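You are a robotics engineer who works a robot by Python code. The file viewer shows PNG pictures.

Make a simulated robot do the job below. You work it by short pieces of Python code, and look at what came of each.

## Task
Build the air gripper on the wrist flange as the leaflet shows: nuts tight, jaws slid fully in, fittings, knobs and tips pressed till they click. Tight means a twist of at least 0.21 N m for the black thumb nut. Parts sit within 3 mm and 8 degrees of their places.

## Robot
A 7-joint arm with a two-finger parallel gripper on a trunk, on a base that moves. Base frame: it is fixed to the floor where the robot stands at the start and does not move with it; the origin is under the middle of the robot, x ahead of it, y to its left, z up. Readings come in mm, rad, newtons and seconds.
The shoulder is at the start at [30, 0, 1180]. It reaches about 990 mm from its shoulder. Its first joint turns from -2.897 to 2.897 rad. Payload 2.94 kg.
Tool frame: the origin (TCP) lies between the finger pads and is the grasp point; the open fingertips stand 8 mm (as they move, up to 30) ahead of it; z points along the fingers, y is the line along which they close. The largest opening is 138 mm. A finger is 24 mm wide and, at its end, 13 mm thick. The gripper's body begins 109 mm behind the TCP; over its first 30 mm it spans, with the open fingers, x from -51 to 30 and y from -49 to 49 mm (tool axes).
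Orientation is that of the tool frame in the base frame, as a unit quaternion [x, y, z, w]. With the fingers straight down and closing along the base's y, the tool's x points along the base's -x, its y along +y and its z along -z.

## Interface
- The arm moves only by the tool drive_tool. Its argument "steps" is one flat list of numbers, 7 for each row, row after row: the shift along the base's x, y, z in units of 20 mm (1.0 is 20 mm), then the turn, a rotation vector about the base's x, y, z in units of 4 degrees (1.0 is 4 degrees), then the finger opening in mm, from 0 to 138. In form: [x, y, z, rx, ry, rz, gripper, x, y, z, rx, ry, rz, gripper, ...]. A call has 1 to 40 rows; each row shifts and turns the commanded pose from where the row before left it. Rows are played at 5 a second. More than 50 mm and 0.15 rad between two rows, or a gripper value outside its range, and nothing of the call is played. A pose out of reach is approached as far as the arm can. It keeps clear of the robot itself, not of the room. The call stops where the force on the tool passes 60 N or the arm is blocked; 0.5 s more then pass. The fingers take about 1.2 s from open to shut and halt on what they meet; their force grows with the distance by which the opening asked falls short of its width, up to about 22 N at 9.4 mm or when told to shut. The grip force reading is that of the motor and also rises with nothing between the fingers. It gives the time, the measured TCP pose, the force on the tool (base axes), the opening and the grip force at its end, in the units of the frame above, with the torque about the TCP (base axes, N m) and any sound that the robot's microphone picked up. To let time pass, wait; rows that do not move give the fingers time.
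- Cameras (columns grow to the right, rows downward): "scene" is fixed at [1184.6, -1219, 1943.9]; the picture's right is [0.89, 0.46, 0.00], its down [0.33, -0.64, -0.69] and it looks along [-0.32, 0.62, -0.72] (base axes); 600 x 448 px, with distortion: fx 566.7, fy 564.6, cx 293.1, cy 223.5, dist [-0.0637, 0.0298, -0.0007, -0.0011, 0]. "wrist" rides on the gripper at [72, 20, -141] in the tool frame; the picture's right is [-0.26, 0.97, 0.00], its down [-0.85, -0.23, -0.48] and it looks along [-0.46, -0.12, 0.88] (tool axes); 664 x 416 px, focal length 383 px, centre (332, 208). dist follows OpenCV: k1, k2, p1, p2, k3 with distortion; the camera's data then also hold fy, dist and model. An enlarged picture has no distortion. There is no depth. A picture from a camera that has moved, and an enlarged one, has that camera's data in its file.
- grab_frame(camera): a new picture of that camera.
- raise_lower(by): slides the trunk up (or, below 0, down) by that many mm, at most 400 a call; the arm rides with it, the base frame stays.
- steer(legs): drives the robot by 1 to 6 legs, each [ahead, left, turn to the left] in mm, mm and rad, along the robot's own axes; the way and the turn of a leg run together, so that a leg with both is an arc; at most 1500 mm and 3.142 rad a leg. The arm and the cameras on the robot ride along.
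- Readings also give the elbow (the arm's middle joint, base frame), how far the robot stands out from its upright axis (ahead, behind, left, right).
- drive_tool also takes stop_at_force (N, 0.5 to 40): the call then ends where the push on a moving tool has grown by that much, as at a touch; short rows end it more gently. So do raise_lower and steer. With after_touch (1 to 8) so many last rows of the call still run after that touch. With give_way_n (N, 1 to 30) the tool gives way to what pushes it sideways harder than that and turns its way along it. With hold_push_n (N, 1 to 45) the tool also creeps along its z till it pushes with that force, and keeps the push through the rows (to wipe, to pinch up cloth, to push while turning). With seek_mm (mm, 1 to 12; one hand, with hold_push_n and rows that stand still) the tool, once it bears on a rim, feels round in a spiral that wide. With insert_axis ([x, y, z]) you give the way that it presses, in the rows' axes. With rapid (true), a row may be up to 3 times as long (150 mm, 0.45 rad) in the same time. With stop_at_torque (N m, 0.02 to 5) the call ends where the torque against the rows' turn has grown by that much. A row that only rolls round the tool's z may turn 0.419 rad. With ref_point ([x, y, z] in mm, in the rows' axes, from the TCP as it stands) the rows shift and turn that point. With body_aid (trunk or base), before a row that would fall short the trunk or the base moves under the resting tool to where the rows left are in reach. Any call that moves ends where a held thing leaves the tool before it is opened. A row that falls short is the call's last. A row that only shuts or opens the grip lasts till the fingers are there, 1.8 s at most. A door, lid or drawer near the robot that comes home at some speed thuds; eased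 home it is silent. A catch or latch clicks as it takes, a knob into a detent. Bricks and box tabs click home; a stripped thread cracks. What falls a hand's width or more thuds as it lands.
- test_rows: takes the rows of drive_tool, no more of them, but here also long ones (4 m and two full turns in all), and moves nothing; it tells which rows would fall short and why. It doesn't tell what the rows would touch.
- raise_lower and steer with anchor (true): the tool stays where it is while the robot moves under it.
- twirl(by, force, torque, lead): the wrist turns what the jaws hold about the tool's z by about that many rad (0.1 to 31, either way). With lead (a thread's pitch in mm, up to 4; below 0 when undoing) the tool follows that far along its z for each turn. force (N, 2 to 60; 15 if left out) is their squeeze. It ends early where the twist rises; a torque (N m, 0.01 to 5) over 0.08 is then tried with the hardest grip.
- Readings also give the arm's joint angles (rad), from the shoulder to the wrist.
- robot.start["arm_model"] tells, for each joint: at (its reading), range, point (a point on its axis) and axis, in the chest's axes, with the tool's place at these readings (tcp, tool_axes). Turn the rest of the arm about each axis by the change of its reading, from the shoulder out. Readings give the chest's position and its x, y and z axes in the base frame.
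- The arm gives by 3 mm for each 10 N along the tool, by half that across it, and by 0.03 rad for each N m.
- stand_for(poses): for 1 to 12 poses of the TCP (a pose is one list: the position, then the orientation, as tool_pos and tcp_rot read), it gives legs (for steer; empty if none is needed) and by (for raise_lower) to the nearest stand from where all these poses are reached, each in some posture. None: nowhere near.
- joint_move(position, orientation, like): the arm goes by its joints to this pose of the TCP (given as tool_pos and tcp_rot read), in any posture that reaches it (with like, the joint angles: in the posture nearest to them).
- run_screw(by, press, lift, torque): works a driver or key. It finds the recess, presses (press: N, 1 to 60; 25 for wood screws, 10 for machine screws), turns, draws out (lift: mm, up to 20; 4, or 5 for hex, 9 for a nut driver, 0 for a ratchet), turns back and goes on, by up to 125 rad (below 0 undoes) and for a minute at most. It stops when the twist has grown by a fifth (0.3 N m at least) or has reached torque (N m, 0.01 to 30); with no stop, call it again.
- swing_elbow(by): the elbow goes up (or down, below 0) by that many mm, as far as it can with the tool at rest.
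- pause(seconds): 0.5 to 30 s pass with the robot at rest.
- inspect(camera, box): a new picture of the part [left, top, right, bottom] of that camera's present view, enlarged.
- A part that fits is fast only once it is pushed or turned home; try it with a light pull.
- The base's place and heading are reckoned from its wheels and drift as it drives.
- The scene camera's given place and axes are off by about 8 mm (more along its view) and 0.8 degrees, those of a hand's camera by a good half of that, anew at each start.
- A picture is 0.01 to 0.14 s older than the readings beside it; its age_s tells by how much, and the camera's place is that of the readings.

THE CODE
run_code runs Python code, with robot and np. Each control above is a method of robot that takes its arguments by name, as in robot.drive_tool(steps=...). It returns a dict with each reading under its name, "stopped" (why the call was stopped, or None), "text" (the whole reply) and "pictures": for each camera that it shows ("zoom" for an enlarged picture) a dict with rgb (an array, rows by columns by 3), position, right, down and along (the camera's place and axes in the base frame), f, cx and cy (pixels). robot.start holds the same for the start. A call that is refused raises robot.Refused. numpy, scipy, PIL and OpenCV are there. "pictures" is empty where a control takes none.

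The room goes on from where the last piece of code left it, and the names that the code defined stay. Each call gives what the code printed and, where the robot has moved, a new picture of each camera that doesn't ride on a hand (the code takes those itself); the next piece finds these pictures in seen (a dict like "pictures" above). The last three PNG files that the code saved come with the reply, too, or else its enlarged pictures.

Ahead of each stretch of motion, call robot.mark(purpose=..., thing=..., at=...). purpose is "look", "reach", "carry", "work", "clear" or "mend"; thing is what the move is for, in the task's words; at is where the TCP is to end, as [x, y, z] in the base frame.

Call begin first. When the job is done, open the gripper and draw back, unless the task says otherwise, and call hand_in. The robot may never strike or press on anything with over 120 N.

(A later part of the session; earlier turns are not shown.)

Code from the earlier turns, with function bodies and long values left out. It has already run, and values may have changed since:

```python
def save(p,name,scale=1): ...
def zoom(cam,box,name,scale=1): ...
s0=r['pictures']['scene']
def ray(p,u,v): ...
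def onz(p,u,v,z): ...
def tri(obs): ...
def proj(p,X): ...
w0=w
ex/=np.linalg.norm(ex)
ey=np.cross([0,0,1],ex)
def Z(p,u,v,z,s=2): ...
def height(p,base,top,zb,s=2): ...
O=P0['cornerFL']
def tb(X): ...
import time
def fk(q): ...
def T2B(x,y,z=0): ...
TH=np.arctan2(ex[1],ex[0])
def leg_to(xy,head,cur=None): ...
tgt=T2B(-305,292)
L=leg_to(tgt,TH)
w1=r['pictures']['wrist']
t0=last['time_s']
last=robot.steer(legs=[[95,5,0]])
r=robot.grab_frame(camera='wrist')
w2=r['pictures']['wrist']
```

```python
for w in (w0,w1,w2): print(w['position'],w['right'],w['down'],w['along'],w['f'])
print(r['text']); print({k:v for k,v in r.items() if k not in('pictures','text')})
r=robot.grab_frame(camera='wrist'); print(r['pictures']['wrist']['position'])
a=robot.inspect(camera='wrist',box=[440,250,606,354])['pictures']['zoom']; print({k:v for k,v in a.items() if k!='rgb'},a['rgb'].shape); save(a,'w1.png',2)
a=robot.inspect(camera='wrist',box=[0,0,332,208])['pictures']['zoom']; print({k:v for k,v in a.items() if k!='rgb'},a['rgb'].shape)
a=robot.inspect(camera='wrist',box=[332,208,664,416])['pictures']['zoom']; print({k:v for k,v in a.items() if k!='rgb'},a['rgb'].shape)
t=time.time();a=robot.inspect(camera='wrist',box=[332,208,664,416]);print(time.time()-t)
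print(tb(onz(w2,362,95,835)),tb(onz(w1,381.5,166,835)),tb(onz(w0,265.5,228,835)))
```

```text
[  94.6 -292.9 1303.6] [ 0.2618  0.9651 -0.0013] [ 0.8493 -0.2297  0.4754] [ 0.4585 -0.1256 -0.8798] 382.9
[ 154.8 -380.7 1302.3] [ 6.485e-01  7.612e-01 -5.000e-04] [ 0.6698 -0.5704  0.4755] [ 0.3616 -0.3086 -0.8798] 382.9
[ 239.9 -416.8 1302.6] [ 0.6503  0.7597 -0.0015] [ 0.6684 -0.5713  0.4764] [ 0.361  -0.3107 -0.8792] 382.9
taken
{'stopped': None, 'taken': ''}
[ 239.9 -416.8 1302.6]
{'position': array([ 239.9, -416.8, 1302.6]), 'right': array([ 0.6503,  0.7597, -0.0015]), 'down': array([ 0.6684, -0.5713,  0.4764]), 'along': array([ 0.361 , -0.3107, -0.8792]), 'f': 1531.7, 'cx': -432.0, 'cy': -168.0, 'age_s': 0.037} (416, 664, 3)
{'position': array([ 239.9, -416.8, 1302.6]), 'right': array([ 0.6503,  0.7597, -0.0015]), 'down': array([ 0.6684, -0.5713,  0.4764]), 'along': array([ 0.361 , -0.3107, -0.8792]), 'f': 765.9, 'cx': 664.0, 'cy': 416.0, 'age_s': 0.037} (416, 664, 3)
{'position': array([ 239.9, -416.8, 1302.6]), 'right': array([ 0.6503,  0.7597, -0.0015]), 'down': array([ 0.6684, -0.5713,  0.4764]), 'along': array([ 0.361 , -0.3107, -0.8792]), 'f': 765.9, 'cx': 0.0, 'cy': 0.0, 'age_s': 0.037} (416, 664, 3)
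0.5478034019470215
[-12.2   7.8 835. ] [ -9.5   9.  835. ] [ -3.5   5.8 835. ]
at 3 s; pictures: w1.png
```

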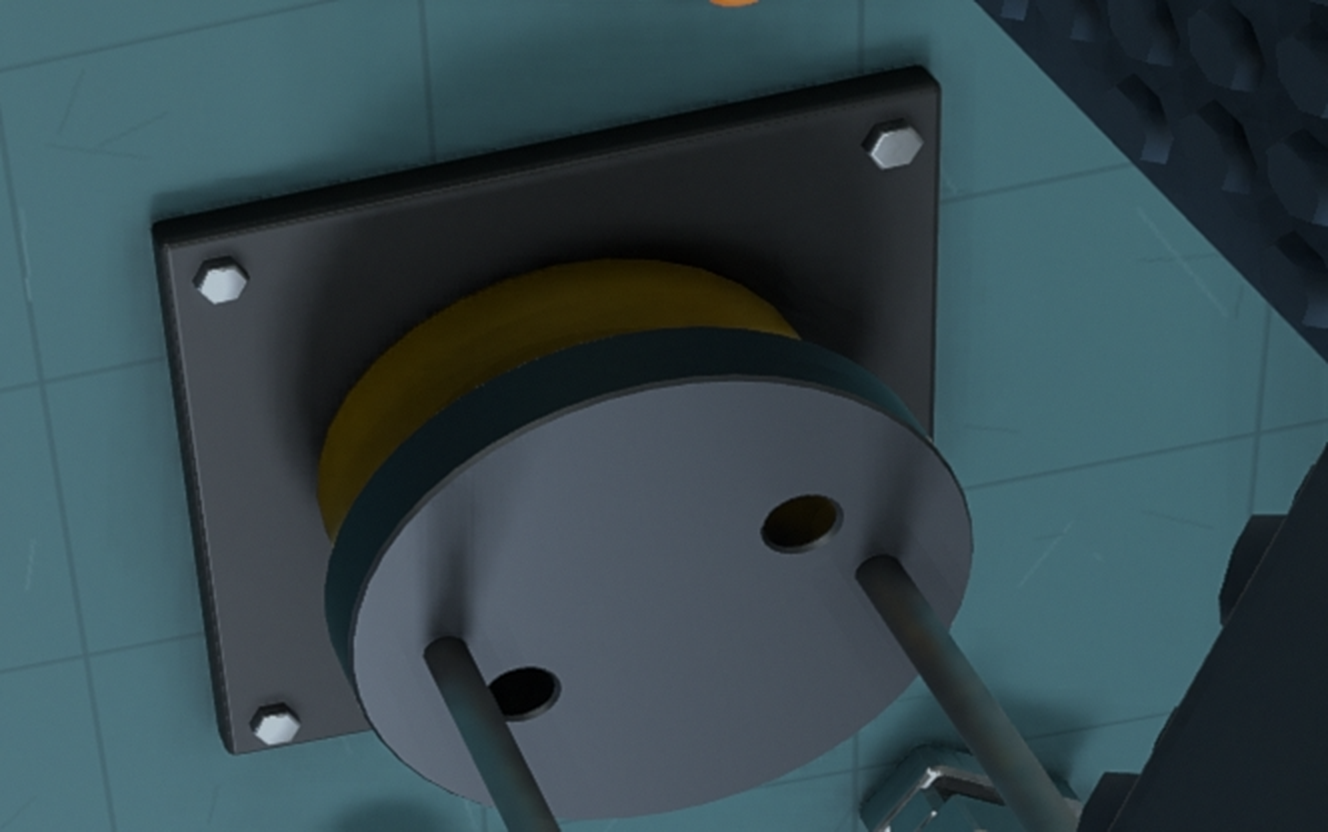

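```python
lib=r'''
import numpy as np, cv2
from PIL import Image
from scipy.spatial.transform import Rotation as Rot
from scipy.optimize import least_squares
from scipy.ndimage import gaussian_filter1d
class View:
    # pinhole view; R (cols right,down,along), t in W (table grid frame, z=0 on top); index coords
    def __init__(s,img,f,cx,cy,Rb,tb): s.img=img;s.f=f;s.cx=cx;s.cy=cy;s.Rb=Rb;s.tb=tb;s.R=None;s.t=None
    def proj(s,X,R=None,t=None):
        R=s.R if R is None else R;t=s.t if t is None else t
        c=(np.asarray(X,float)-t)@R
        zz=np.where(c[...,2]>1,c[...,2],np.nan)
        return np.stack([s.cx+s.f*c[...,0]/zz,s.cy+s.f*c[...,1]/zz],-1)
    def dirs(s,uv):
        uv=np.asarray(uv,float)
        return np.stack([(uv[...,0]-s.cx)/s.f,(uv[...,1]-s.cy)/s.f,np.ones(uv.shape[:-1])],-1)
    def onz(s,uv,z,R=None,t=None):
        R=s.R if R is None else R;t=s.t if t is None else t
        d=s.dirs(uv)@R.T
        return t+d*((z-t[2])/d[...,2])[...,None]
    def sample(s,X):
        uv=np.nan_to_num(s.proj(X),nan=-1e4).astype(np.float32);sh=uv.shape[:-1]
        uv=uv.reshape(-1,2);n=len(uv);W=1000;m=-(-n//W)*W
        uv=np.vstack([uv,np.zeros((m-n,2),np.float32)]).reshape(-1,W,2)
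        o=cv2.remap(s.img,uv[...,0],uv[...,1],cv2.INTER_LINEAR,borderValue=0).reshape(-1,3)[:n]
        return o.reshape(*sh,3).astype(np.float32)
def camR(p):
    R=np.array([p['right'],p['down'],p['along']],float).T
    u,_,vt=np.linalg.svd(R);return u@vt
def stitch(tiles,f):
    lo=np.min([[-p['cx']/p['f'],-p['cy']/p['f']] for p in tiles],0)
    hi=np.max([[(p['rgb'].shape[1]-p['cx'])/p['f'],(p['rgb'].shape[0]-p['cy'])/p['f']] for p in tiles],0)
    Wd,H=np.round((hi-lo)*f).astype(int);cx,cy=-lo*f-0.5
    img=np.zeros((H,Wd,3),np.uint8)
    for p in tiles:
        k=f/p['f'];M=np.array([[k,0,cx-k*(p['cx']-.5)],[0,k,cy-k*(p['cy']-.5)]])
        a=cv2.warpAffine(p['rgb'],M,(Wd,H),flags=cv2.INTER_CUBIC,borderMode=cv2.BORDER_REPLICATE)
        m=cv2.warpAffine(np.ones(p['rgb'].shape[:2],np.uint8),M,(Wd,H),flags=cv2.INTER_NEAREST)
        m=cv2.dilate(m,np.ones((3,3),np.uint8))&(img.sum(2)==0)|m
        img[m>0]=a[m>0]
    return View(img,f,cx,cy,camR(tiles[0]),np.array(tiles[0]['position'],float))
GX,GY=559.5,129.6
def gridpts(v,S,win):
    out=[];off=np.arange(-win-3,win+3.001,0.1)
    for ax in (0,1):
        for i in (range(-7,3) if ax==0 else range(-1,7)):
            c=(GX if ax==0 else GY)+i*S
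            al=np.arange(25,(585 if ax==0 else 715),4.)
            P=np.zeros((len(al),3));P[:,ax]=c;P[:,1-ax]=al
            uv=v.proj(P);ok=(uv[:,0]>5)&(uv[:,0]<v.img.shape[1]-5)&(uv[:,1]>5)&(uv[:,1]<v.img.shape[0]-5)
            P=P[ok]
            if not len(P):continue
            X=np.repeat(np.repeat(P[:,None,None,:],len(off),1),9,2)
            X[...,ax]+=off[None,:,None];X[...,1-ax]+=np.linspace(-2,2,9)[None,None,:]
            I=v.sample(X).mean(2)
            teal=(I[...,1]>I[...,0]*1.18)&(I[...,2]>I[...,0]*1.18)&(I[...,1]>0.84*I[...,2])&(I[...,1]<1.12*I[...,2])&(I[...,1]>35)
            g=gaussian_filter1d(np.log(I[...,1]+I[...,2]+1),3,axis=1)
            k=18;val=np.minimum(g[:,:-2*k],g[:,2*k:])-g[:,k:-k];sym=np.abs(g[:,:-2*k]-g[:,2*k:]);vs=(g[:,:-2*k]+g[:,2*k:])/2-g[:,k:-k]
            tt=teal[:,:-2*k]&teal[:,2*k:]&teal[:,k:-k]
            sc=np.where(tt&(sym<0.06),vs,0)
            for n in range(len(P)):
                j=int(np.argmax(sc[n]))
                if sc[n,j]<0.025 or val[n,j]<0.015 or j<2 or j>sc.shape[1]-3: continue
                a,b,cc=vs[n,j-1:j+2];dj=np.clip(0.5*(a-cc)/(a-2*b+cc+1e-12),-1,1)
                Q=P[n].copy();Q[ax]+=off[j+k]+dj*.1
                out.append([*v.proj(Q),ax,i])
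    return np.array(out).reshape(-1,4)
def gridfit(v,S,wins=(12,3,1.2),sp=3.,sr=0.01,verbose=True):
    R0,t0=v.R.copy(),v.t.copy();x=np.zeros(6)
    for win in wins:
        G=gridpts(v,S,win)
        if len(G)<8: print('grid: too few',len(G));v.G=G;return None
        ax=G[:,2].astype(int);c=np.where(ax==0,GX,GY)+G[:,3]*S
        def res(x,pr=True):
            Q=v.onz(G[:,:2],0,Rot.from_rotvec(x[3:]).as_matrix()@R0,t0+x[:3])
            e=Q[np.arange(len(Q)),ax]-c
            return e
        for fs in ((win/3,win/10) if win>2 else (0.15,)):
            def full(x):
                e=res(x);return np.r_[np.sign(e)*fs*np.sqrt(np.log1p((e/fs)**2)),0.15*x[:3]/sp,0.15*x[3:]/sr]
            sol=least_squares(full,x,x_scale=[1,1,1,.003,.003,.003]);x=sol.x
        v.R=Rot.from_rotvec(x[3:]).as_matrix()@R0;v.t=t0+x[:3]
    e=res(x);inl=np.abs(e)<0.4;v.G=G[inl];v.e=e[inl]
    cov=np.linalg.inv(sol.jac.T@sol.jac)*0.15**2
    if verbose: print('grid n=%d/%d lines x%s y%s rms %.2f shift %s rot(mrad) %s sd %s'%(inl.sum(),len(e),sorted(set(G[inl&(ax==0),3].astype(int).tolist())),sorted(set(G[inl&(ax==1),3].astype(int).tolist())),np.sqrt(np.mean(e[inl]**2)),x[:3].round(2),(x[3:]*1e3).round(1),np.sqrt(np.diag(cov))[:3].round(2)))
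    return x
def rect(v,c,z,half=40,ppm=None,name=None,gain=1.,step=10,circles=(),pts=(),segs=(),lines=False):
    hx,hy=(half,half) if np.isscalar(half) else half
    ppm=ppm or 500/max(hx,hy)
    xs=c[0]+(np.arange(int(2*hx*ppm))-hx*ppm)/ppm;ys=c[1]-(np.arange(int(2*hy*ppm))-hy*ppm)/ppm
    X=np.stack([*np.meshgrid(xs,ys),np.full((len(ys),len(xs)),z)],-1)
    uv=np.nan_to_num(v.proj(X),nan=-1e4).astype(np.float32)
    im=cv2.remap(v.img,uv[...,0],uv[...,1],cv2.INTER_CUBIC)
    if gain!=1: im=(255*(im/255.)**(1/gain)).astype(np.uint8)
    def px(P):
        P=np.asarray(P,float)
        if P.shape[-1]==3: P=v.onz(v.proj(P),z)
        return np.stack([(P[...,0]-xs[0])*ppm,(ys[0]-P[...,1])*ppm],-1)
    for g in np.arange(np.ceil(xs[0]/step)*step,xs[-1],step):
        u=int(round((g-xs[0])*ppm));cv2.line(im,(u,0),(u,im.shape[0] if lines else 12),(255,255,0),1);cv2.putText(im,'%g'%g,(u+2,24),0,.45,(255,255,0),1,cv2.LINE_AA)
    for g in np.arange(np.ceil(ys[-1]/step)*step,ys[0],step):
        u=int(round((ys[0]-g)*ppm));cv2.line(im,(0,u),(im.shape[1] if lines else 12,u),(255,255,0),1);cv2.putText(im,'%g'%g,(14,u+4),0,.45,(255,255,0),1,cv2.LINE_AA)
    _draw(im,px,circles,pts,segs)
    if name: Image.fromarray(im).save(name)
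    v.lastrect=(xs[0],ys[0],ppm,z)
    return im
def _draw(im,px,circles,pts,segs):
    a=np.linspace(0,2*np.pi,49)[:-1]
    for (x,y,z,r) in circles:
        for p in px(np.stack([x+r*np.cos(a),y+r*np.sin(a),z+0*a],-1)):
            if np.isfinite(p).all(): cv2.circle(im,tuple((p*16).round().astype(int).tolist()),16,(255,0,255),-1,cv2.LINE_AA,4)
    for P in pts:
        p=px(P)
        if np.isfinite(p).all(): cv2.drawMarker(im,tuple(p.round().astype(int).tolist()),(255,40,40),cv2.MARKER_CROSS,11,1)
    for sg in segs:
        p=px(np.array(sg,float))
        if np.isfinite(p).all(): cv2.polylines(im,[(p*16).round().astype(np.int32)],False,(0,255,0),1,cv2.LINE_AA,4)
def rp(v,u,w):
    x0,y0,ppm,z=v.lastrect;return np.array([x0+u/ppm,y0-w/ppm,z])
def show(v,name=None,box=None,scale=None,gain=1.,circles=(),pts=(),segs=(),at=None,half=200):
    H,Wd=v.img.shape[:2]
    if at is not None:
        p=v.proj(at);box=(p[0]-half*1.25,p[1]-half,p[0]+half*1.25,p[1]+half)
    box=box or (0,0,Wd,H);scale=scale or min(1300/(box[2]-box[0]),950/(box[3]-box[1]))
    M=np.array([[scale,0,-box[0]*scale],[0,scale,-box[1]*scale]])
    src=v.img if scale>=1 else cv2.GaussianBlur(v.img,(0,0),0.4/scale)
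    im=cv2.warpAffine(src,M,(int((box[2]-box[0])*scale),int((box[3]-box[1])*scale)),flags=cv2.INTER_CUBIC)
    if gain!=1: im=(255*(im/255.)**(1/gain)).astype(np.uint8)
    _draw(im,lambda P:(v.proj(P)-box[:2])*scale,circles,pts,segs)
    v.lastshow=(np.array(box[:2]),scale)
    if name: Image.fromarray(im).save(name)
    return im
def sp(v,u,w):
    b,s=v.lastshow;return b+np.array([u,w])/s
def triv(obs):
    A=np.zeros((3,3));b=np.zeros(3);rs=[]
    for v,uv in obs:
        d=v.R@v.dirs(uv);d/=np.linalg.norm(d);M=np.eye(3)-np.outer(d,d);A+=M;b+=M@v.t;rs.append((v.t,d))
    X=np.linalg.solve(A,b);return X,[round(float(np.linalg.norm(np.cross(X-o,d))),2) for o,d in rs]
def edgepts(v,P,N,win,pol=0,sig=1.5,step=0.05):
    off=np.arange(-win,win+1e-6,step)
    I=v.sample(P[:,None,:]+N[:,None,:]*off[None,:,None])
    I=np.log(I+12);D=gaussian_filter1d(I,sig*2,axis=1,order=1)/step
    m=np.linalg.norm(D,axis=2) if pol==0 else pol*D.sum(2)/1.73
    j=np.argmax(m[:,2:-2],1)+2;st=m[np.arange(len(j)),j]
    ok=(j>2)&(j<len(off)-3)
    return P+N*off[j][:,None],st*ok
def fitcircle(v,c,z,r,win=1.5,pol=0,arc=(0,360),fixr=False,thr=0.1,it=3):
    c=np.array(c[:2],float);arcs=arc if np.ndim(arc)==2 else [arc]
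    a=np.radians(np.concatenate([np.arange(a0,a1,3.) for a0,a1 in arcs]));N=np.stack([np.cos(a),np.sin(a),0*a],-1)
    for k in range(it):
        Q,st=edgepts(v,np.r_[c,z]+N*r,N,win if k==0 else max(0.6,win/(1+k)),pol);Q=Q[st>thr]
        if len(Q)<6: return None
        f=lambda x:np.linalg.norm(Q[:,:2]-x[:2],axis=1)-(r if fixr else x[2])
        s=least_squares(f,np.r_[c,r],loss='cauchy',f_scale=0.12);c=s.x[:2];e=f(s.x)
        if not fixr:r=s.x[2]
    return np.array([c[0],c[1],z,r]),int((np.abs(e)<0.2).sum()),len(a)
'''
open('vlib.py','w').write(lib); exec(lib)
np.set_printoptions(suppress=True,linewidth=160)
def wtiles(n=3):
    return [robot.inspect(camera='wrist',box=[664*i/n,416*j/n,664*(i+1)/n,416*(j+1)/n])['pictures']['zoom'] for j in range(n) for i in range(n)]
def stiles(box,nx,ny):
    w=(box[2]-box[0])/nx;h=(box[3]-box[1])/ny
    return [robot.inspect(camera='scene',box=[box[0]+w*i-1,box[1]+h*j-1,box[0]+w*(i+1)+1,box[1]+h*(j+1)+1])['pictures']['zoom'] for j in range(ny) for i in range(nx)]
RW=np.array([ex,ey,[0,0,1]]).T; OW=O.copy()   # base = RW@W+OW
t=time.time()
SV0=stitch(stiles([140,172,520,440],4,4),3200); print(SV0.img.shape,time.time()-t)
SV0.R=RW.T@SV0.Rb;SV0.t=RW.T@(SV0.tb-OW)
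gridfit(SV0,76.2,sp=20,sr=.02);print(SV0.t)
V2=stitch(wtiles(),382.93*3);V2.R=RW.T@V2.Rb;V2.t=RW.T@(V2.tb-OW); print(V2.t,V2.cx,V2.cy,V2.img.shape)
gridfit(V2,76.2,wins=(20,5,1.2),sp=20,sr=.02);print(V2.t)
rect(SV0,(365,300),0,(380,320),1.7,'s.png',step=50,pts=SV0.onz(SV0.G[:,:2],0))
show(V2,'w.png',pts=V2.onz(V2.G[:,:2],0))
```

```text
(1575, 2193, 3) 37.53528094291687
grid n=1390/1461 lines x[-7, -6, -5, -4, -3, -2, -1, 0, 1, 2] y[-1, 0, 1, 2, 3, 4, 5, 6] rms 0.16 shift [  5.12 -11.97  -9.31] rot(mrad) [13.6  3.2  4.6] sd [0.1  0.1  0.12]
[1083.12963784 -338.44934304 1099.59000884]
[-117.43779717    0.47295644  467.6       ] 995.5514427514148 623.5575367871136 (1248, 1992, 3)
grid n=556/570 lines x[-7, -6, -5, -4, -3, -2, -1, 0, 1] y[-1, 0, 1, 2] rms 0.15 shift [ 10.39 -14.29 -17.71] rot(mrad) [ 6.  -8.  10.8] sd [0.04 0.09 0.1 ]
[-107.04684308  -13.81427824  449.88535872]
at 3 s; pictures: s.png, w.png
```

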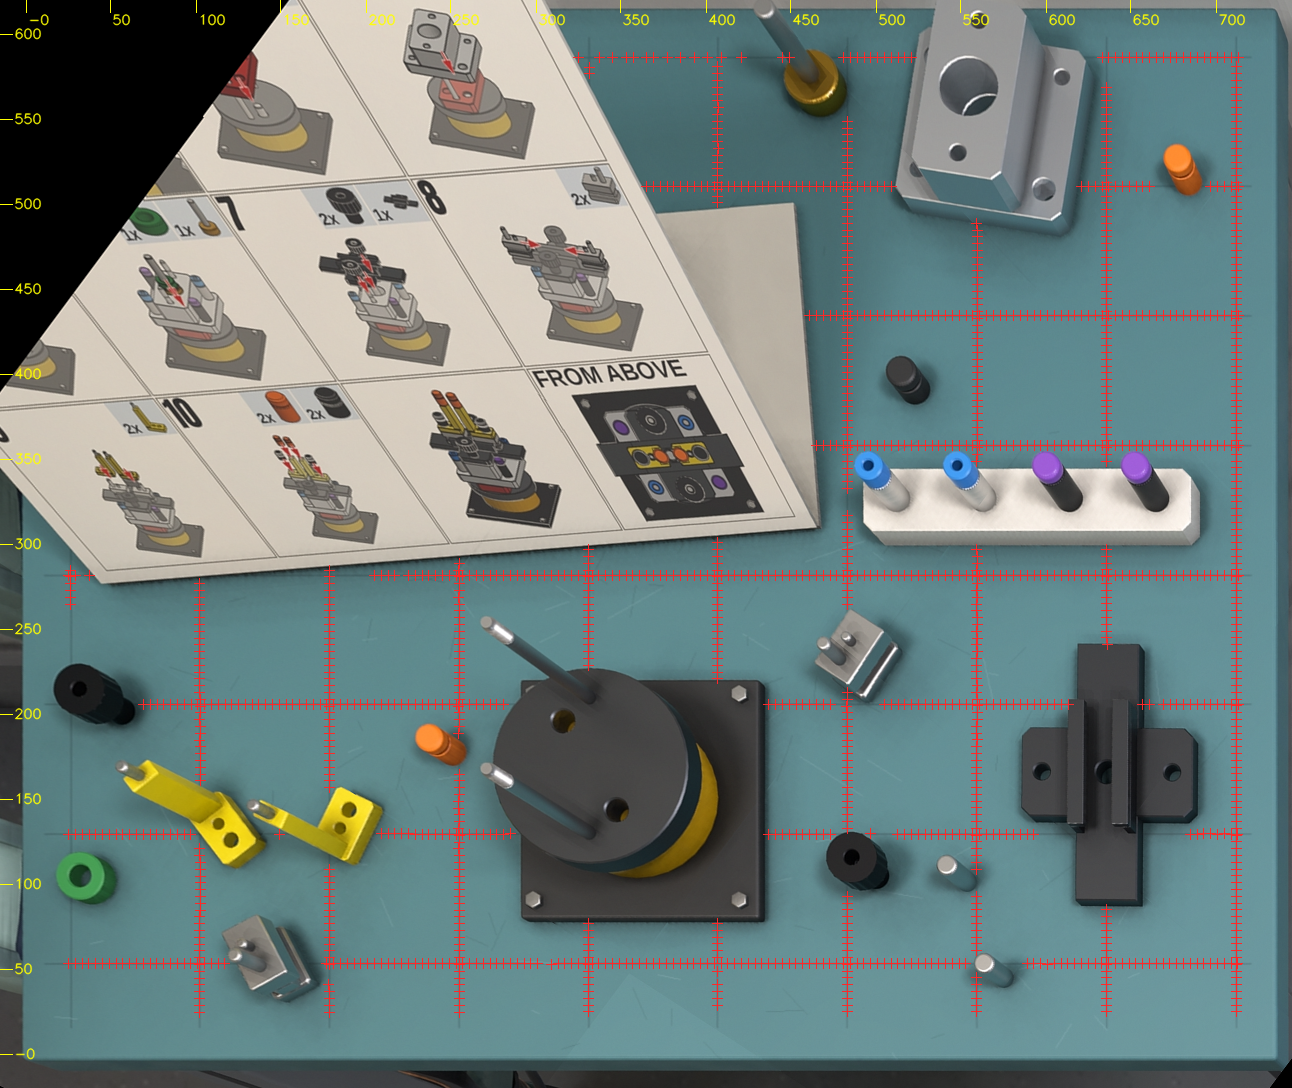

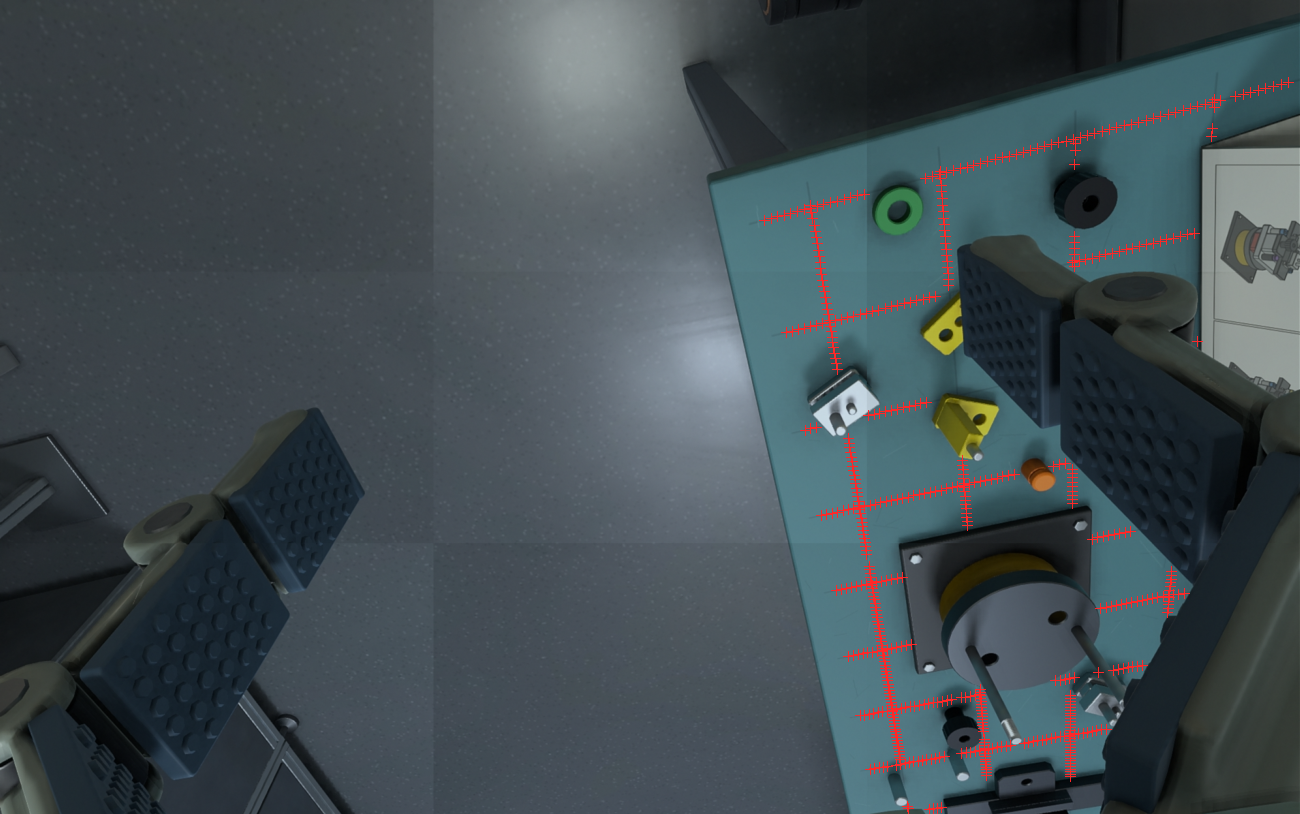

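```python
k=75/76.2; S=75.;GX=550.5;GY=127.5
for v in (SV0,V2):
    v.t=v.t*k; gridfit(v,S,wins=(3,1.2),sp=20,sr=.02); print(v.t)
    for ax in (0,1): print(ax,{int(i):round(float(v.e[(v.G[:,2]==ax)&(v.G[:,3]==i)].mean()),2) for i in sorted(set(v.G[v.G[:,2]==ax,3]))})
def baseW(v):
    R=v.Rb@v.R.T; yaw=np.arctan2(R[1,0]-R[0,1],R[0,0]+R[1,1]); R=Rot.from_euler('z',yaw).as_matrix(); return R,v.tb-R@v.t,yaw
print(baseW(V2)[1:],baseW(SV0)[1:])
rect(SV0,(359,147),50,75,name='a.png',gain=1.5)
rect(V2,(359,147),50,75,name='b.png',gain=1.5)
rect(SV0,(535,80),25,60,name='c.png',gain=1.)
```

```text
grid n=1367/1451 lines x[-7, -6, -5, -4, -3, -2, -1, 0, 1, 2] y[-1, 0, 1, 2, 3, 4, 5, 6] rms 0.15 shift [-0.2   0.01  0.03] rot(mrad) [-0.1 -0.   0. ] sd [0.1  0.1  0.11]
[1065.87270636 -333.10953042 1082.30837585]
0 {-7: 0.29, -6: -0.06, -5: -0.06, -4: 0.06, -3: 0.17, -2: -0.19, -1: -0.19, 0: -0.09, 1: 0.01, 2: 0.12}
1 {-1: -0.02, 0: 0.06, 1: 0.2, 2: -0.22, 3: -0.06, 4: 0.05, 5: 0.12, 6: -0.28}
grid n=549/565 lines x[-7, -6, -5, -4, -3, -2, -1, 0, 1] y[-1, 0, 1, 2] rms 0.15 shift [-0.19 -0.08  0.  ] rot(mrad) [ 0.1  0.  -0. ] sd [0.04 0.09 0.1 ]
[-105.55040051  -13.67936965  442.80499903]
0 {-7: 0.08, -6: -0.25, -5: -0.1, -4: 0.04, -3: 0.2, -2: -0.21, -1: -0.13, 0: 0.03, 1: 0.16}
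1 {-1: -0.08, 0: 0.13, 1: 0.25, 2: -0.1}
(array([ 340.96740585, -450.16752429,  859.79500097]), np.float64(-0.4477658796824293)) (array([ 363.35067887, -462.2991754 ,  861.59162415]), np.float64(-0.4416087610240644))
at 3 s; pictures: a.png, b.png, c.png
```

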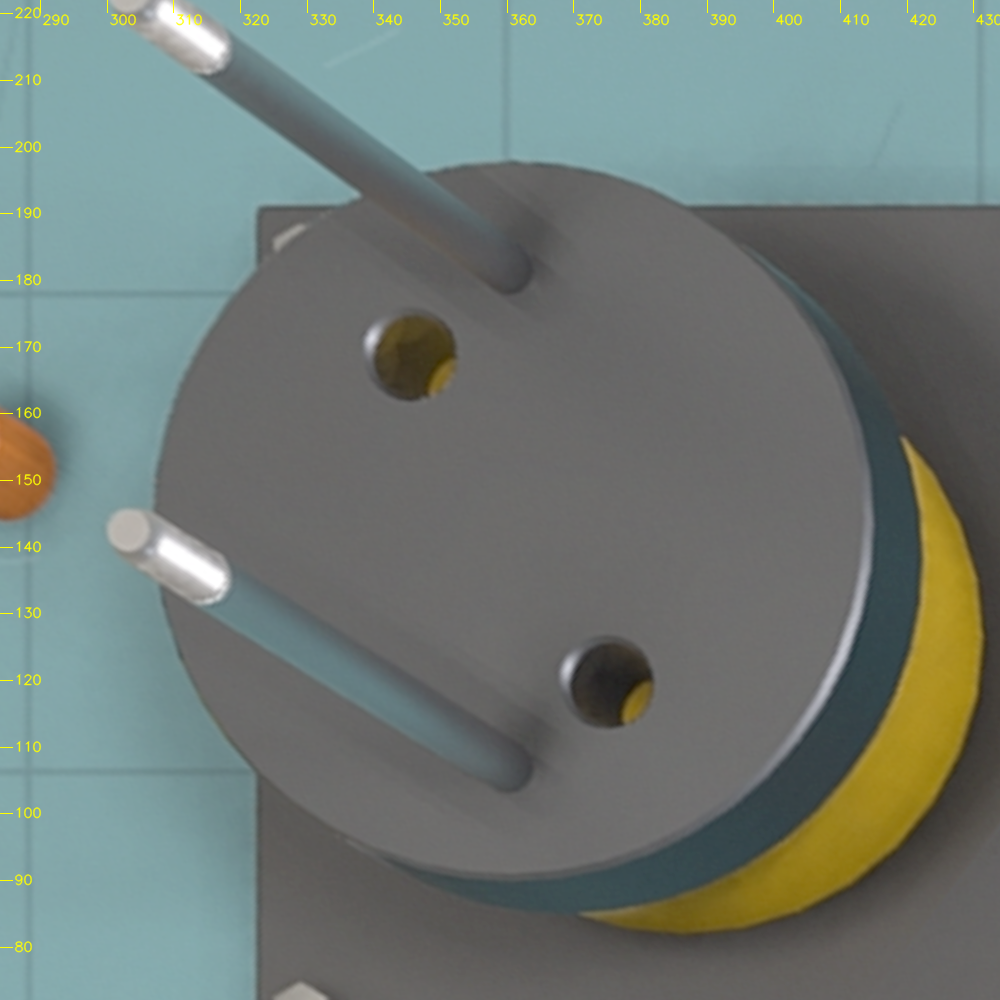

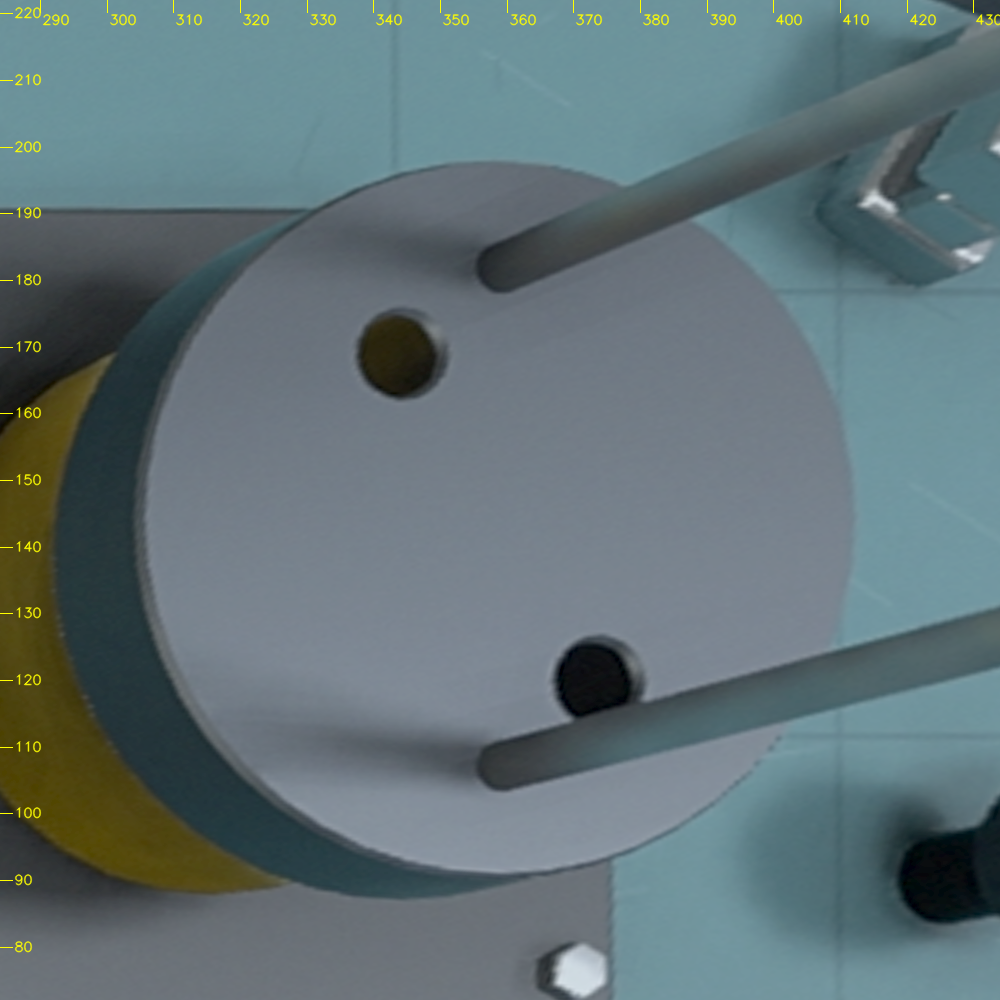

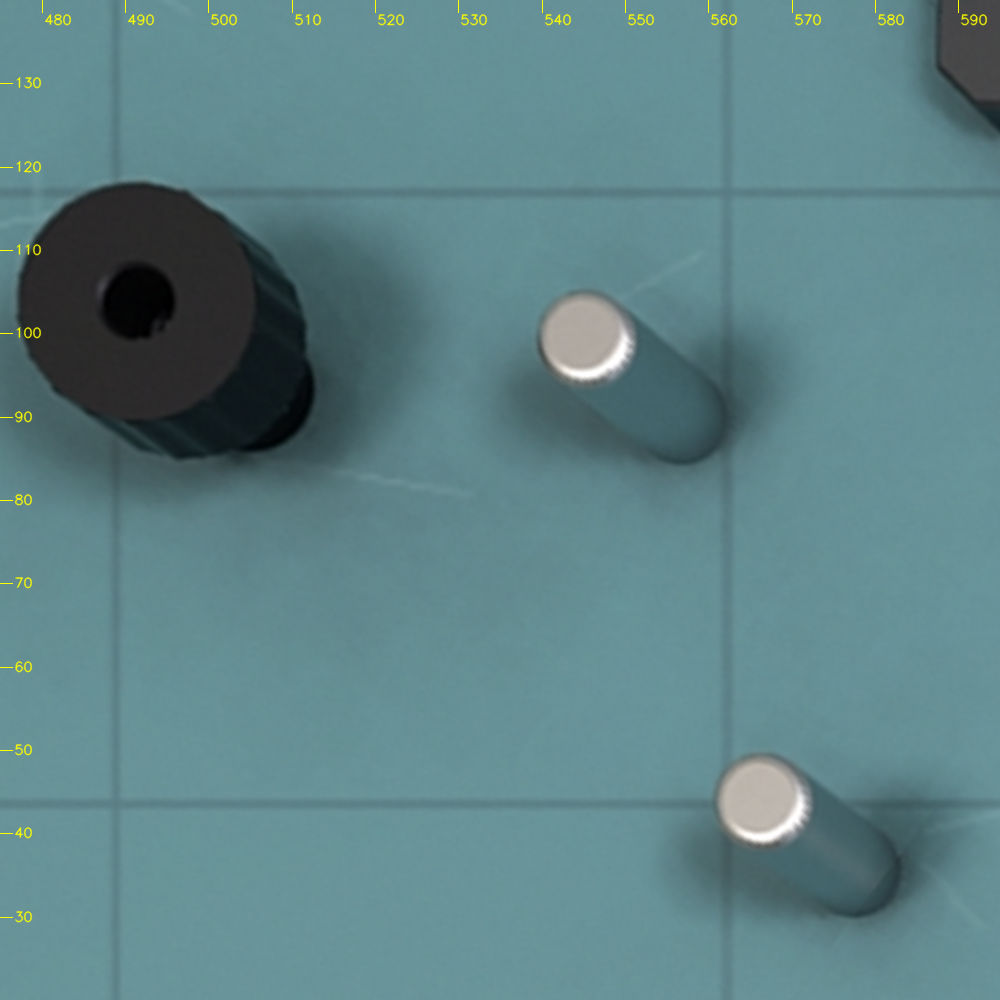

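```python
LOFF={0:{-7:.15,-6:-.12,-5:-.07,-4:.05,-3:.18,-2:-.2,-1:-.16,0:-.04,1:.06,2:.15},1:{-1:-.04,0:.08,1:.21,2:-.19,3:-.06,4:.05,5:.12,6:-.25}}
lib=lib.replace("c=np.where(ax==0,GX,GY)+G[:,3]*S","c=np.where(ax==0,GX,GY)+G[:,3]*S+np.array([LOFF[int(a)][int(i)] for a,i in G[:,2:4]])")
exec(lib);GX=550.5;GY=127.5
for v in (SV0,V2): gridfit(v,S,wins=(1.2,),sp=20,sr=.02)
mlib=r'''
from scipy.spatial.transform import Slerp
def ori(az,tilt=0):
    a,t=np.radians([az,tilt]);u=np.array([np.cos(a),np.sin(a),0]);k=np.array([0,0,1.])
    z=-np.sin(t)*u-np.cos(t)*k;x=np.cos(t)*u-np.sin(t)*k
    return np.array([x,np.cross(z,x),z]).T
def azt(R):
    y=R[:,1];az=np.degrees(np.arctan2(y[1],y[0]))+90
    e=Rot.from_matrix(ori(az).T@R).as_rotvec()
    return np.round([az%360,-np.degrees(e[1]),np.degrees(np.arcsin(y[2]))],2)
class St: pass
def W2B(p): return G_.R@(np.asarray(p,float)*G_.k)+G_.t
def B2W(p): return G_.R.T@(np.asarray(p,float)-G_.t)/G_.k
def readpose(r=None):
    r=r or last
    return B2W(r['tool_pos']),G_.R.T@Rot.from_quat(r['tcp_rot']).as_matrix()
def plan(wps,v=36.,w=0.125,blend=14.,start=None,ease=True):
    p0,R0,g0=start or (G_.p,G_.Rt,G_.g)
    P=[np.array(p0,float)];Rs=[R0];Gs=[g0]
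    for wp in wps:
        P.append(np.array(wp[0],float) if wp[0] is not None else P[-1]);Rs.append(wp[1] if len(wp)>1 and wp[1] is not None else Rs[-1]);Gs.append(wp[2] if len(wp)>2 and wp[2] is not None else Gs[-1])
    P=np.array(P);RR=Rot.from_matrix(np.array(Rs))
    d=np.array([max(np.linalg.norm(P[i+1]-P[i])/v,(RR[i].inv()*RR[i+1]).magnitude()/w,abs(Gs[i+1]-Gs[i])/24,1e-4) for i in range(len(P)-1)])
    s=np.r_[0,np.cumsum(d)];L=s[-1]
    ta=min(3.,np.sqrt(3*L)) if ease else 0;vm=ta/3 if ease else 1;T=L/vm+ta;n=max(1,int(np.ceil(T-1e-6)))
    tt=np.linspace(0,T,2001);vel=np.minimum(1,np.minimum(tt,T-tt)/ta) if ease else np.ones_like(tt);cs=np.r_[0,np.cumsum((vel[1:]+vel[:-1])/2)];cs*=L/cs[-1]
    si=np.interp(np.arange(1,n+1)/n*T,tt,cs);si[-1]=L
    sl=Slerp(s,RR);f=lambda q:np.stack([np.interp(q,s,P[:,k]) for k in range(3)],-1)
    out=[]
    for q in si:
        b=min(blend/v,q,L-q);out.append((f(q+np.linspace(-b,b,9)).mean(0),sl(min(q,L)).as_matrix(),float(np.interp(q,s,Gs))))
    return out
def rows_of(path,start=None):
    p,R=(start or (G_.p,G_.Rt))[:2];rows=[]
    for q,Q,g in path:
        rows+= [*(G_.R@(q-p)*G_.k/20),*(G_.R@Rot.from_matrix(Q@R.T).as_rotvec()/np.radians(4)),float(np.clip(g,0,138))];p,R=q,Q
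    return [float(x) for x in rows]
def brief(r):
    p,R=readpose(r)
    extra={k:v for k,v in r.items() if k not in ('text','pictures','stopped','time_s','tool_pos','tcp_rot','wrist_force','moment','opening','gripper_force','joint angles','elbow','trunk travel left (down, up)','robot x, y, heading','stands out','chest position','chest axes')}
    print('t',r['time_s'],'read',p.round(1),azt(R),'F',(G_.R.T@np.array(r['wrist_force'])).round(1),'M',(G_.R.T@np.array(r['moment'])).round(2),'open',r['opening'],'gf',r['gripper_force'],'q',r['joint angles'],'elb',B2W(r['elbow']).round(),'stop:',r['stopped'],extra or '')
def play(path,hold=0,**kw):
    global last
    path=path+[path[-1]]*hold
    for i in range(0,len(path),40):
        ch=path[i:i+40];r=robot.drive_tool(steps=rows_of(ch),**kw);last=r;G_.g=ch[-1][2];LOG.append((r,ch[-1]))
        if r['stopped'] or any(k in kw for k in ('hold_push_n','give_way_n','seek_mm')):
            G_.p,G_.Rt=readpose(r);break
        G_.p,G_.Rt=ch[-1][0].copy(),ch[-1][1].copy()
    brief(r);return r
def go(*wps,v=36.,w=0.125,blend=14.,ease=True,hold=0,**kw): return play(plan(wps,v,w,blend,ease=ease),hold,**kw)
def test(*wps):
    path=[];p,R=G_.p,G_.Rt
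    print(robot.test_rows(steps=rows_of([(np.array(w[0],float),w[1],G_.g) for w in wps]))['text'])
def grip(g,n=1): return play([(G_.p,G_.Rt,g)]*n)
def mark(purpose,thing,p): robot.mark(purpose=purpose,thing=thing,at=[float(x) for x in W2B(p).round()])
def look(n=3,fit=True,wins=(8,2.5,1.2),upd=True,sp=3.,sr=.01):
    v=stitch(wtiles(n),382.93*n);v.read=last
    Rt=G_.R.T@v.Rb@HE0R.T;pt=B2W(v.tb)-Rt@HE0t/G_.k
    v.R=Rt@HER;v.t=pt+Rt@HEt/G_.k;v.cmd=(G_.p.copy(),G_.Rt.copy());v.stand=G_.stand
    ok=gridfit(v,S,wins,sp,sr) if fit else None;v.ok=ok is not None
    v.Rt=v.R@HER.T;v.p=v.t-v.Rt@HEt/G_.k
    print('vision tcp',v.p.round(2),azt(v.Rt),' minus est',(v.p-G_.p).round(2),(Rot.from_matrix(v.Rt@G_.Rt.T).as_rotvec()*1e3).round(1))
    if upd and v.ok: G_.p,G_.Rt=v.p.copy(),v.Rt.copy()
    VIEWS.append(v);return v
'''
exec(mlib)
LOG=[];VIEWS=[];G_=St();G_.k=1.;G_.stand=0
G_.R,G_.t,_=baseW(V2)
Rs=[Rot.from_quat(q).as_matrix().T@camR(w) for q,w in [([0,1,0,0],w0),([.219,.976,0,0],w1),([.22,.976,0,0],w2)]]
HE0R=Rot.from_matrix(np.array(Rs)).mean().as_matrix();HE0t=np.array([72,20,-141.]);print(HE0R.T)
# exact look-at form: right is horizontal in the tool frame
a=HE0R[:,2];print(a/np.linalg.norm(a),-HE0t/np.linalg.norm(HE0t))
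HER=HE0R.copy();HEt=HE0t.copy()
G_.p,G_.Rt=readpose();G_.g=138;print(G_.p,azt(G_.Rt),B2W(last['chest position']))
V2.stand=0;V2.read=last;V2.ok=True;VIEWS.append(V2)
dA=np.array([545.1,99.6]);dB=np.array([566.3,44.0]);FC=np.array([359.6,144.5]);H1=np.array([374.5,120.1]);H2=np.array([344.9,169.0])
def tcp_for(pt,R,d=27): return np.array(pt,float)-R[:,2]*d
RA=ori(165,16);RB=ori(162,21)
test((tcp_for([*dA,120],RA),RA),(tcp_for([*dA,15],RA),RA),(tcp_for([*dA,150],RA),RA),(tcp_for([*H1,150],ori(104,16)),ori(104,16)),(tcp_for([*H1,150],ori(42,16)),ori(42,16)),(tcp_for([*H1,52],ori(42,16)),ori(42,16)),(tcp_for([*H1,150],ori(42,16)),ori(42,16)),(tcp_for([*dB,150],RB),RB),(tcp_for([*dB,15],RB),RB),(tcp_for([*H2,150],ori(222,21)),ori(222,21)),(tcp_for([*H2,52],ori(222,21)),ori(222,21)))
```

```text
grid n=1441/1450 lines x[-7, -6, -5, -4, -3, -2, -1, 0, 1, 2] y[-1, 0, 1, 2, 3, 4, 5, 6] rms 0.08 shift [ 0.78 -0.12 -0.45] rot(mrad) [0.2 0.6 0.2] sd [0.08 0.08 0.09]
grid n=552/565 lines x[-7, -6, -5, -4, -3, -2, -1, 0, 1] y[-1, 0, 1, 2] rms 0.06 shift [ 0.15 -0.11 -0.32] rot(mrad) [ 0.2 -0.2  0.2] sd [0.03 0.07 0.08]
[[-0.26147212  0.96521042  0.00108847]
 [-0.84913193 -0.22949039 -0.47571959]
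 [-0.45891971 -0.12531166  0.87959632]]
[-0.45891971 -0.12531166  0.87959632] [-0.45119124 -0.1253309   0.88358284]
[-32.11398305 -31.93568567 301.48166539] [180.26  -0.     0.  ] [-199.88092343  278.86594515  319.78166539]
every row is in reach
at 3 s; pictures: scene
```

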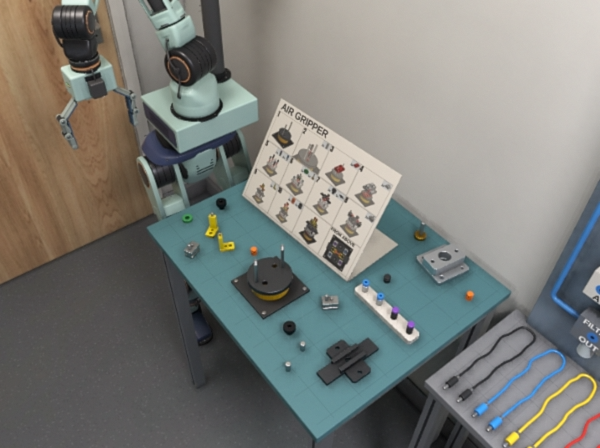

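```python
mark('reach','dowel pin',tcp_for([*dA,15],RA))
go(([340,85,205],ori(170,8),36))
va=look(); show(va,'w.png',circles=[(*H1,49.25,6.9),(*H2,49.25,6.9),(*dA,25,5.7),(*dB,25,5.7)])
```

```text
t 7.4 read [340.1  84.7 202.7] [169.95   7.87  -0.12] F [ 0.3 -0.3  0.4] M [-0.02  0.    0.01] open 36.0 gf 0.0 q [-2.079, -0.67, -2.162, 1.653, -0.642, 1.016, 0.272] elb [-29.  87. 591.] stop: None {"joints allow a turn about the tool's z of": [2.967, -3.665]}
grid n=496/505 lines x[-3, -2, -1, 0, 1, 2] y[-1, 0, 1, 2, 3] rms 0.06 shift [-6.37 -6.55  2.35] rot(mrad) [ 2.6 -9.7  1.9] sd [0.04 0.06 0.06]
vision tcp [336.05  79.93 206.56] [169.97   8.44   0.15]  minus est [-3.95 -5.07  1.56] [ 1.3 -8.  -0.6]
at 7 s; pictures: scene, w.png
```

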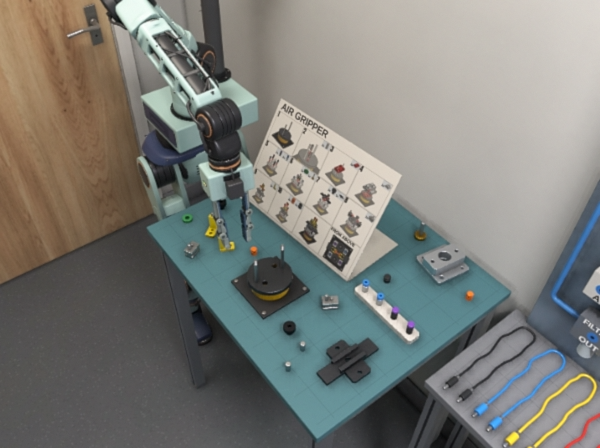

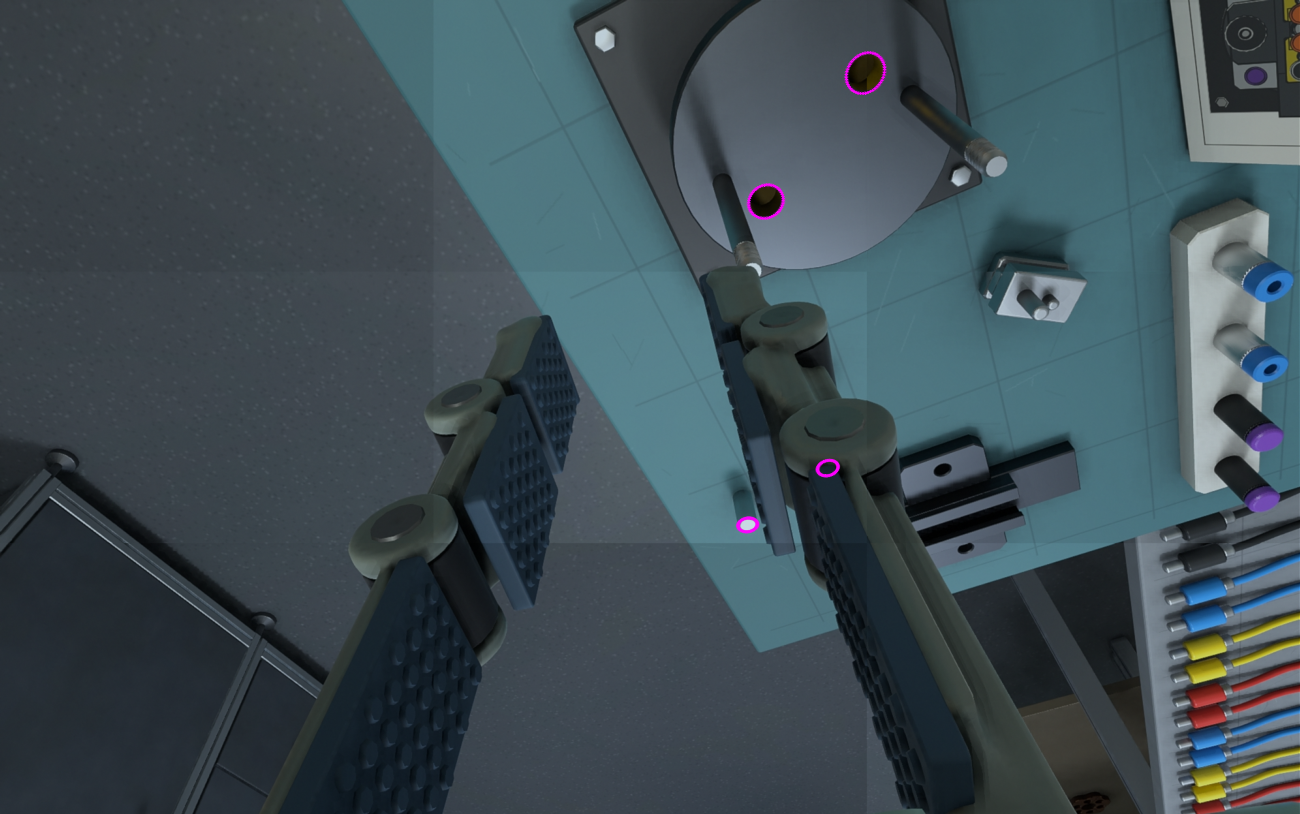

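```python
show(va,'a.png',box=(740,380,1260,760),gain=1.8);print(va.lastshow)
show(V2,'b.png',box=(300,600,700,950),gain=1.8);print(V2.lastshow)
show(V2,'c.png',box=(1420,340,1820,690),gain=1.8);print(V2.lastshow)
```

```text
(array([740, 380]), 2.5)
(array([300, 600]), 2.7142857142857144)
(array([1420,  340]), 2.7142857142857144)
at 7 s; pictures: a.png, b.png, c.png
```

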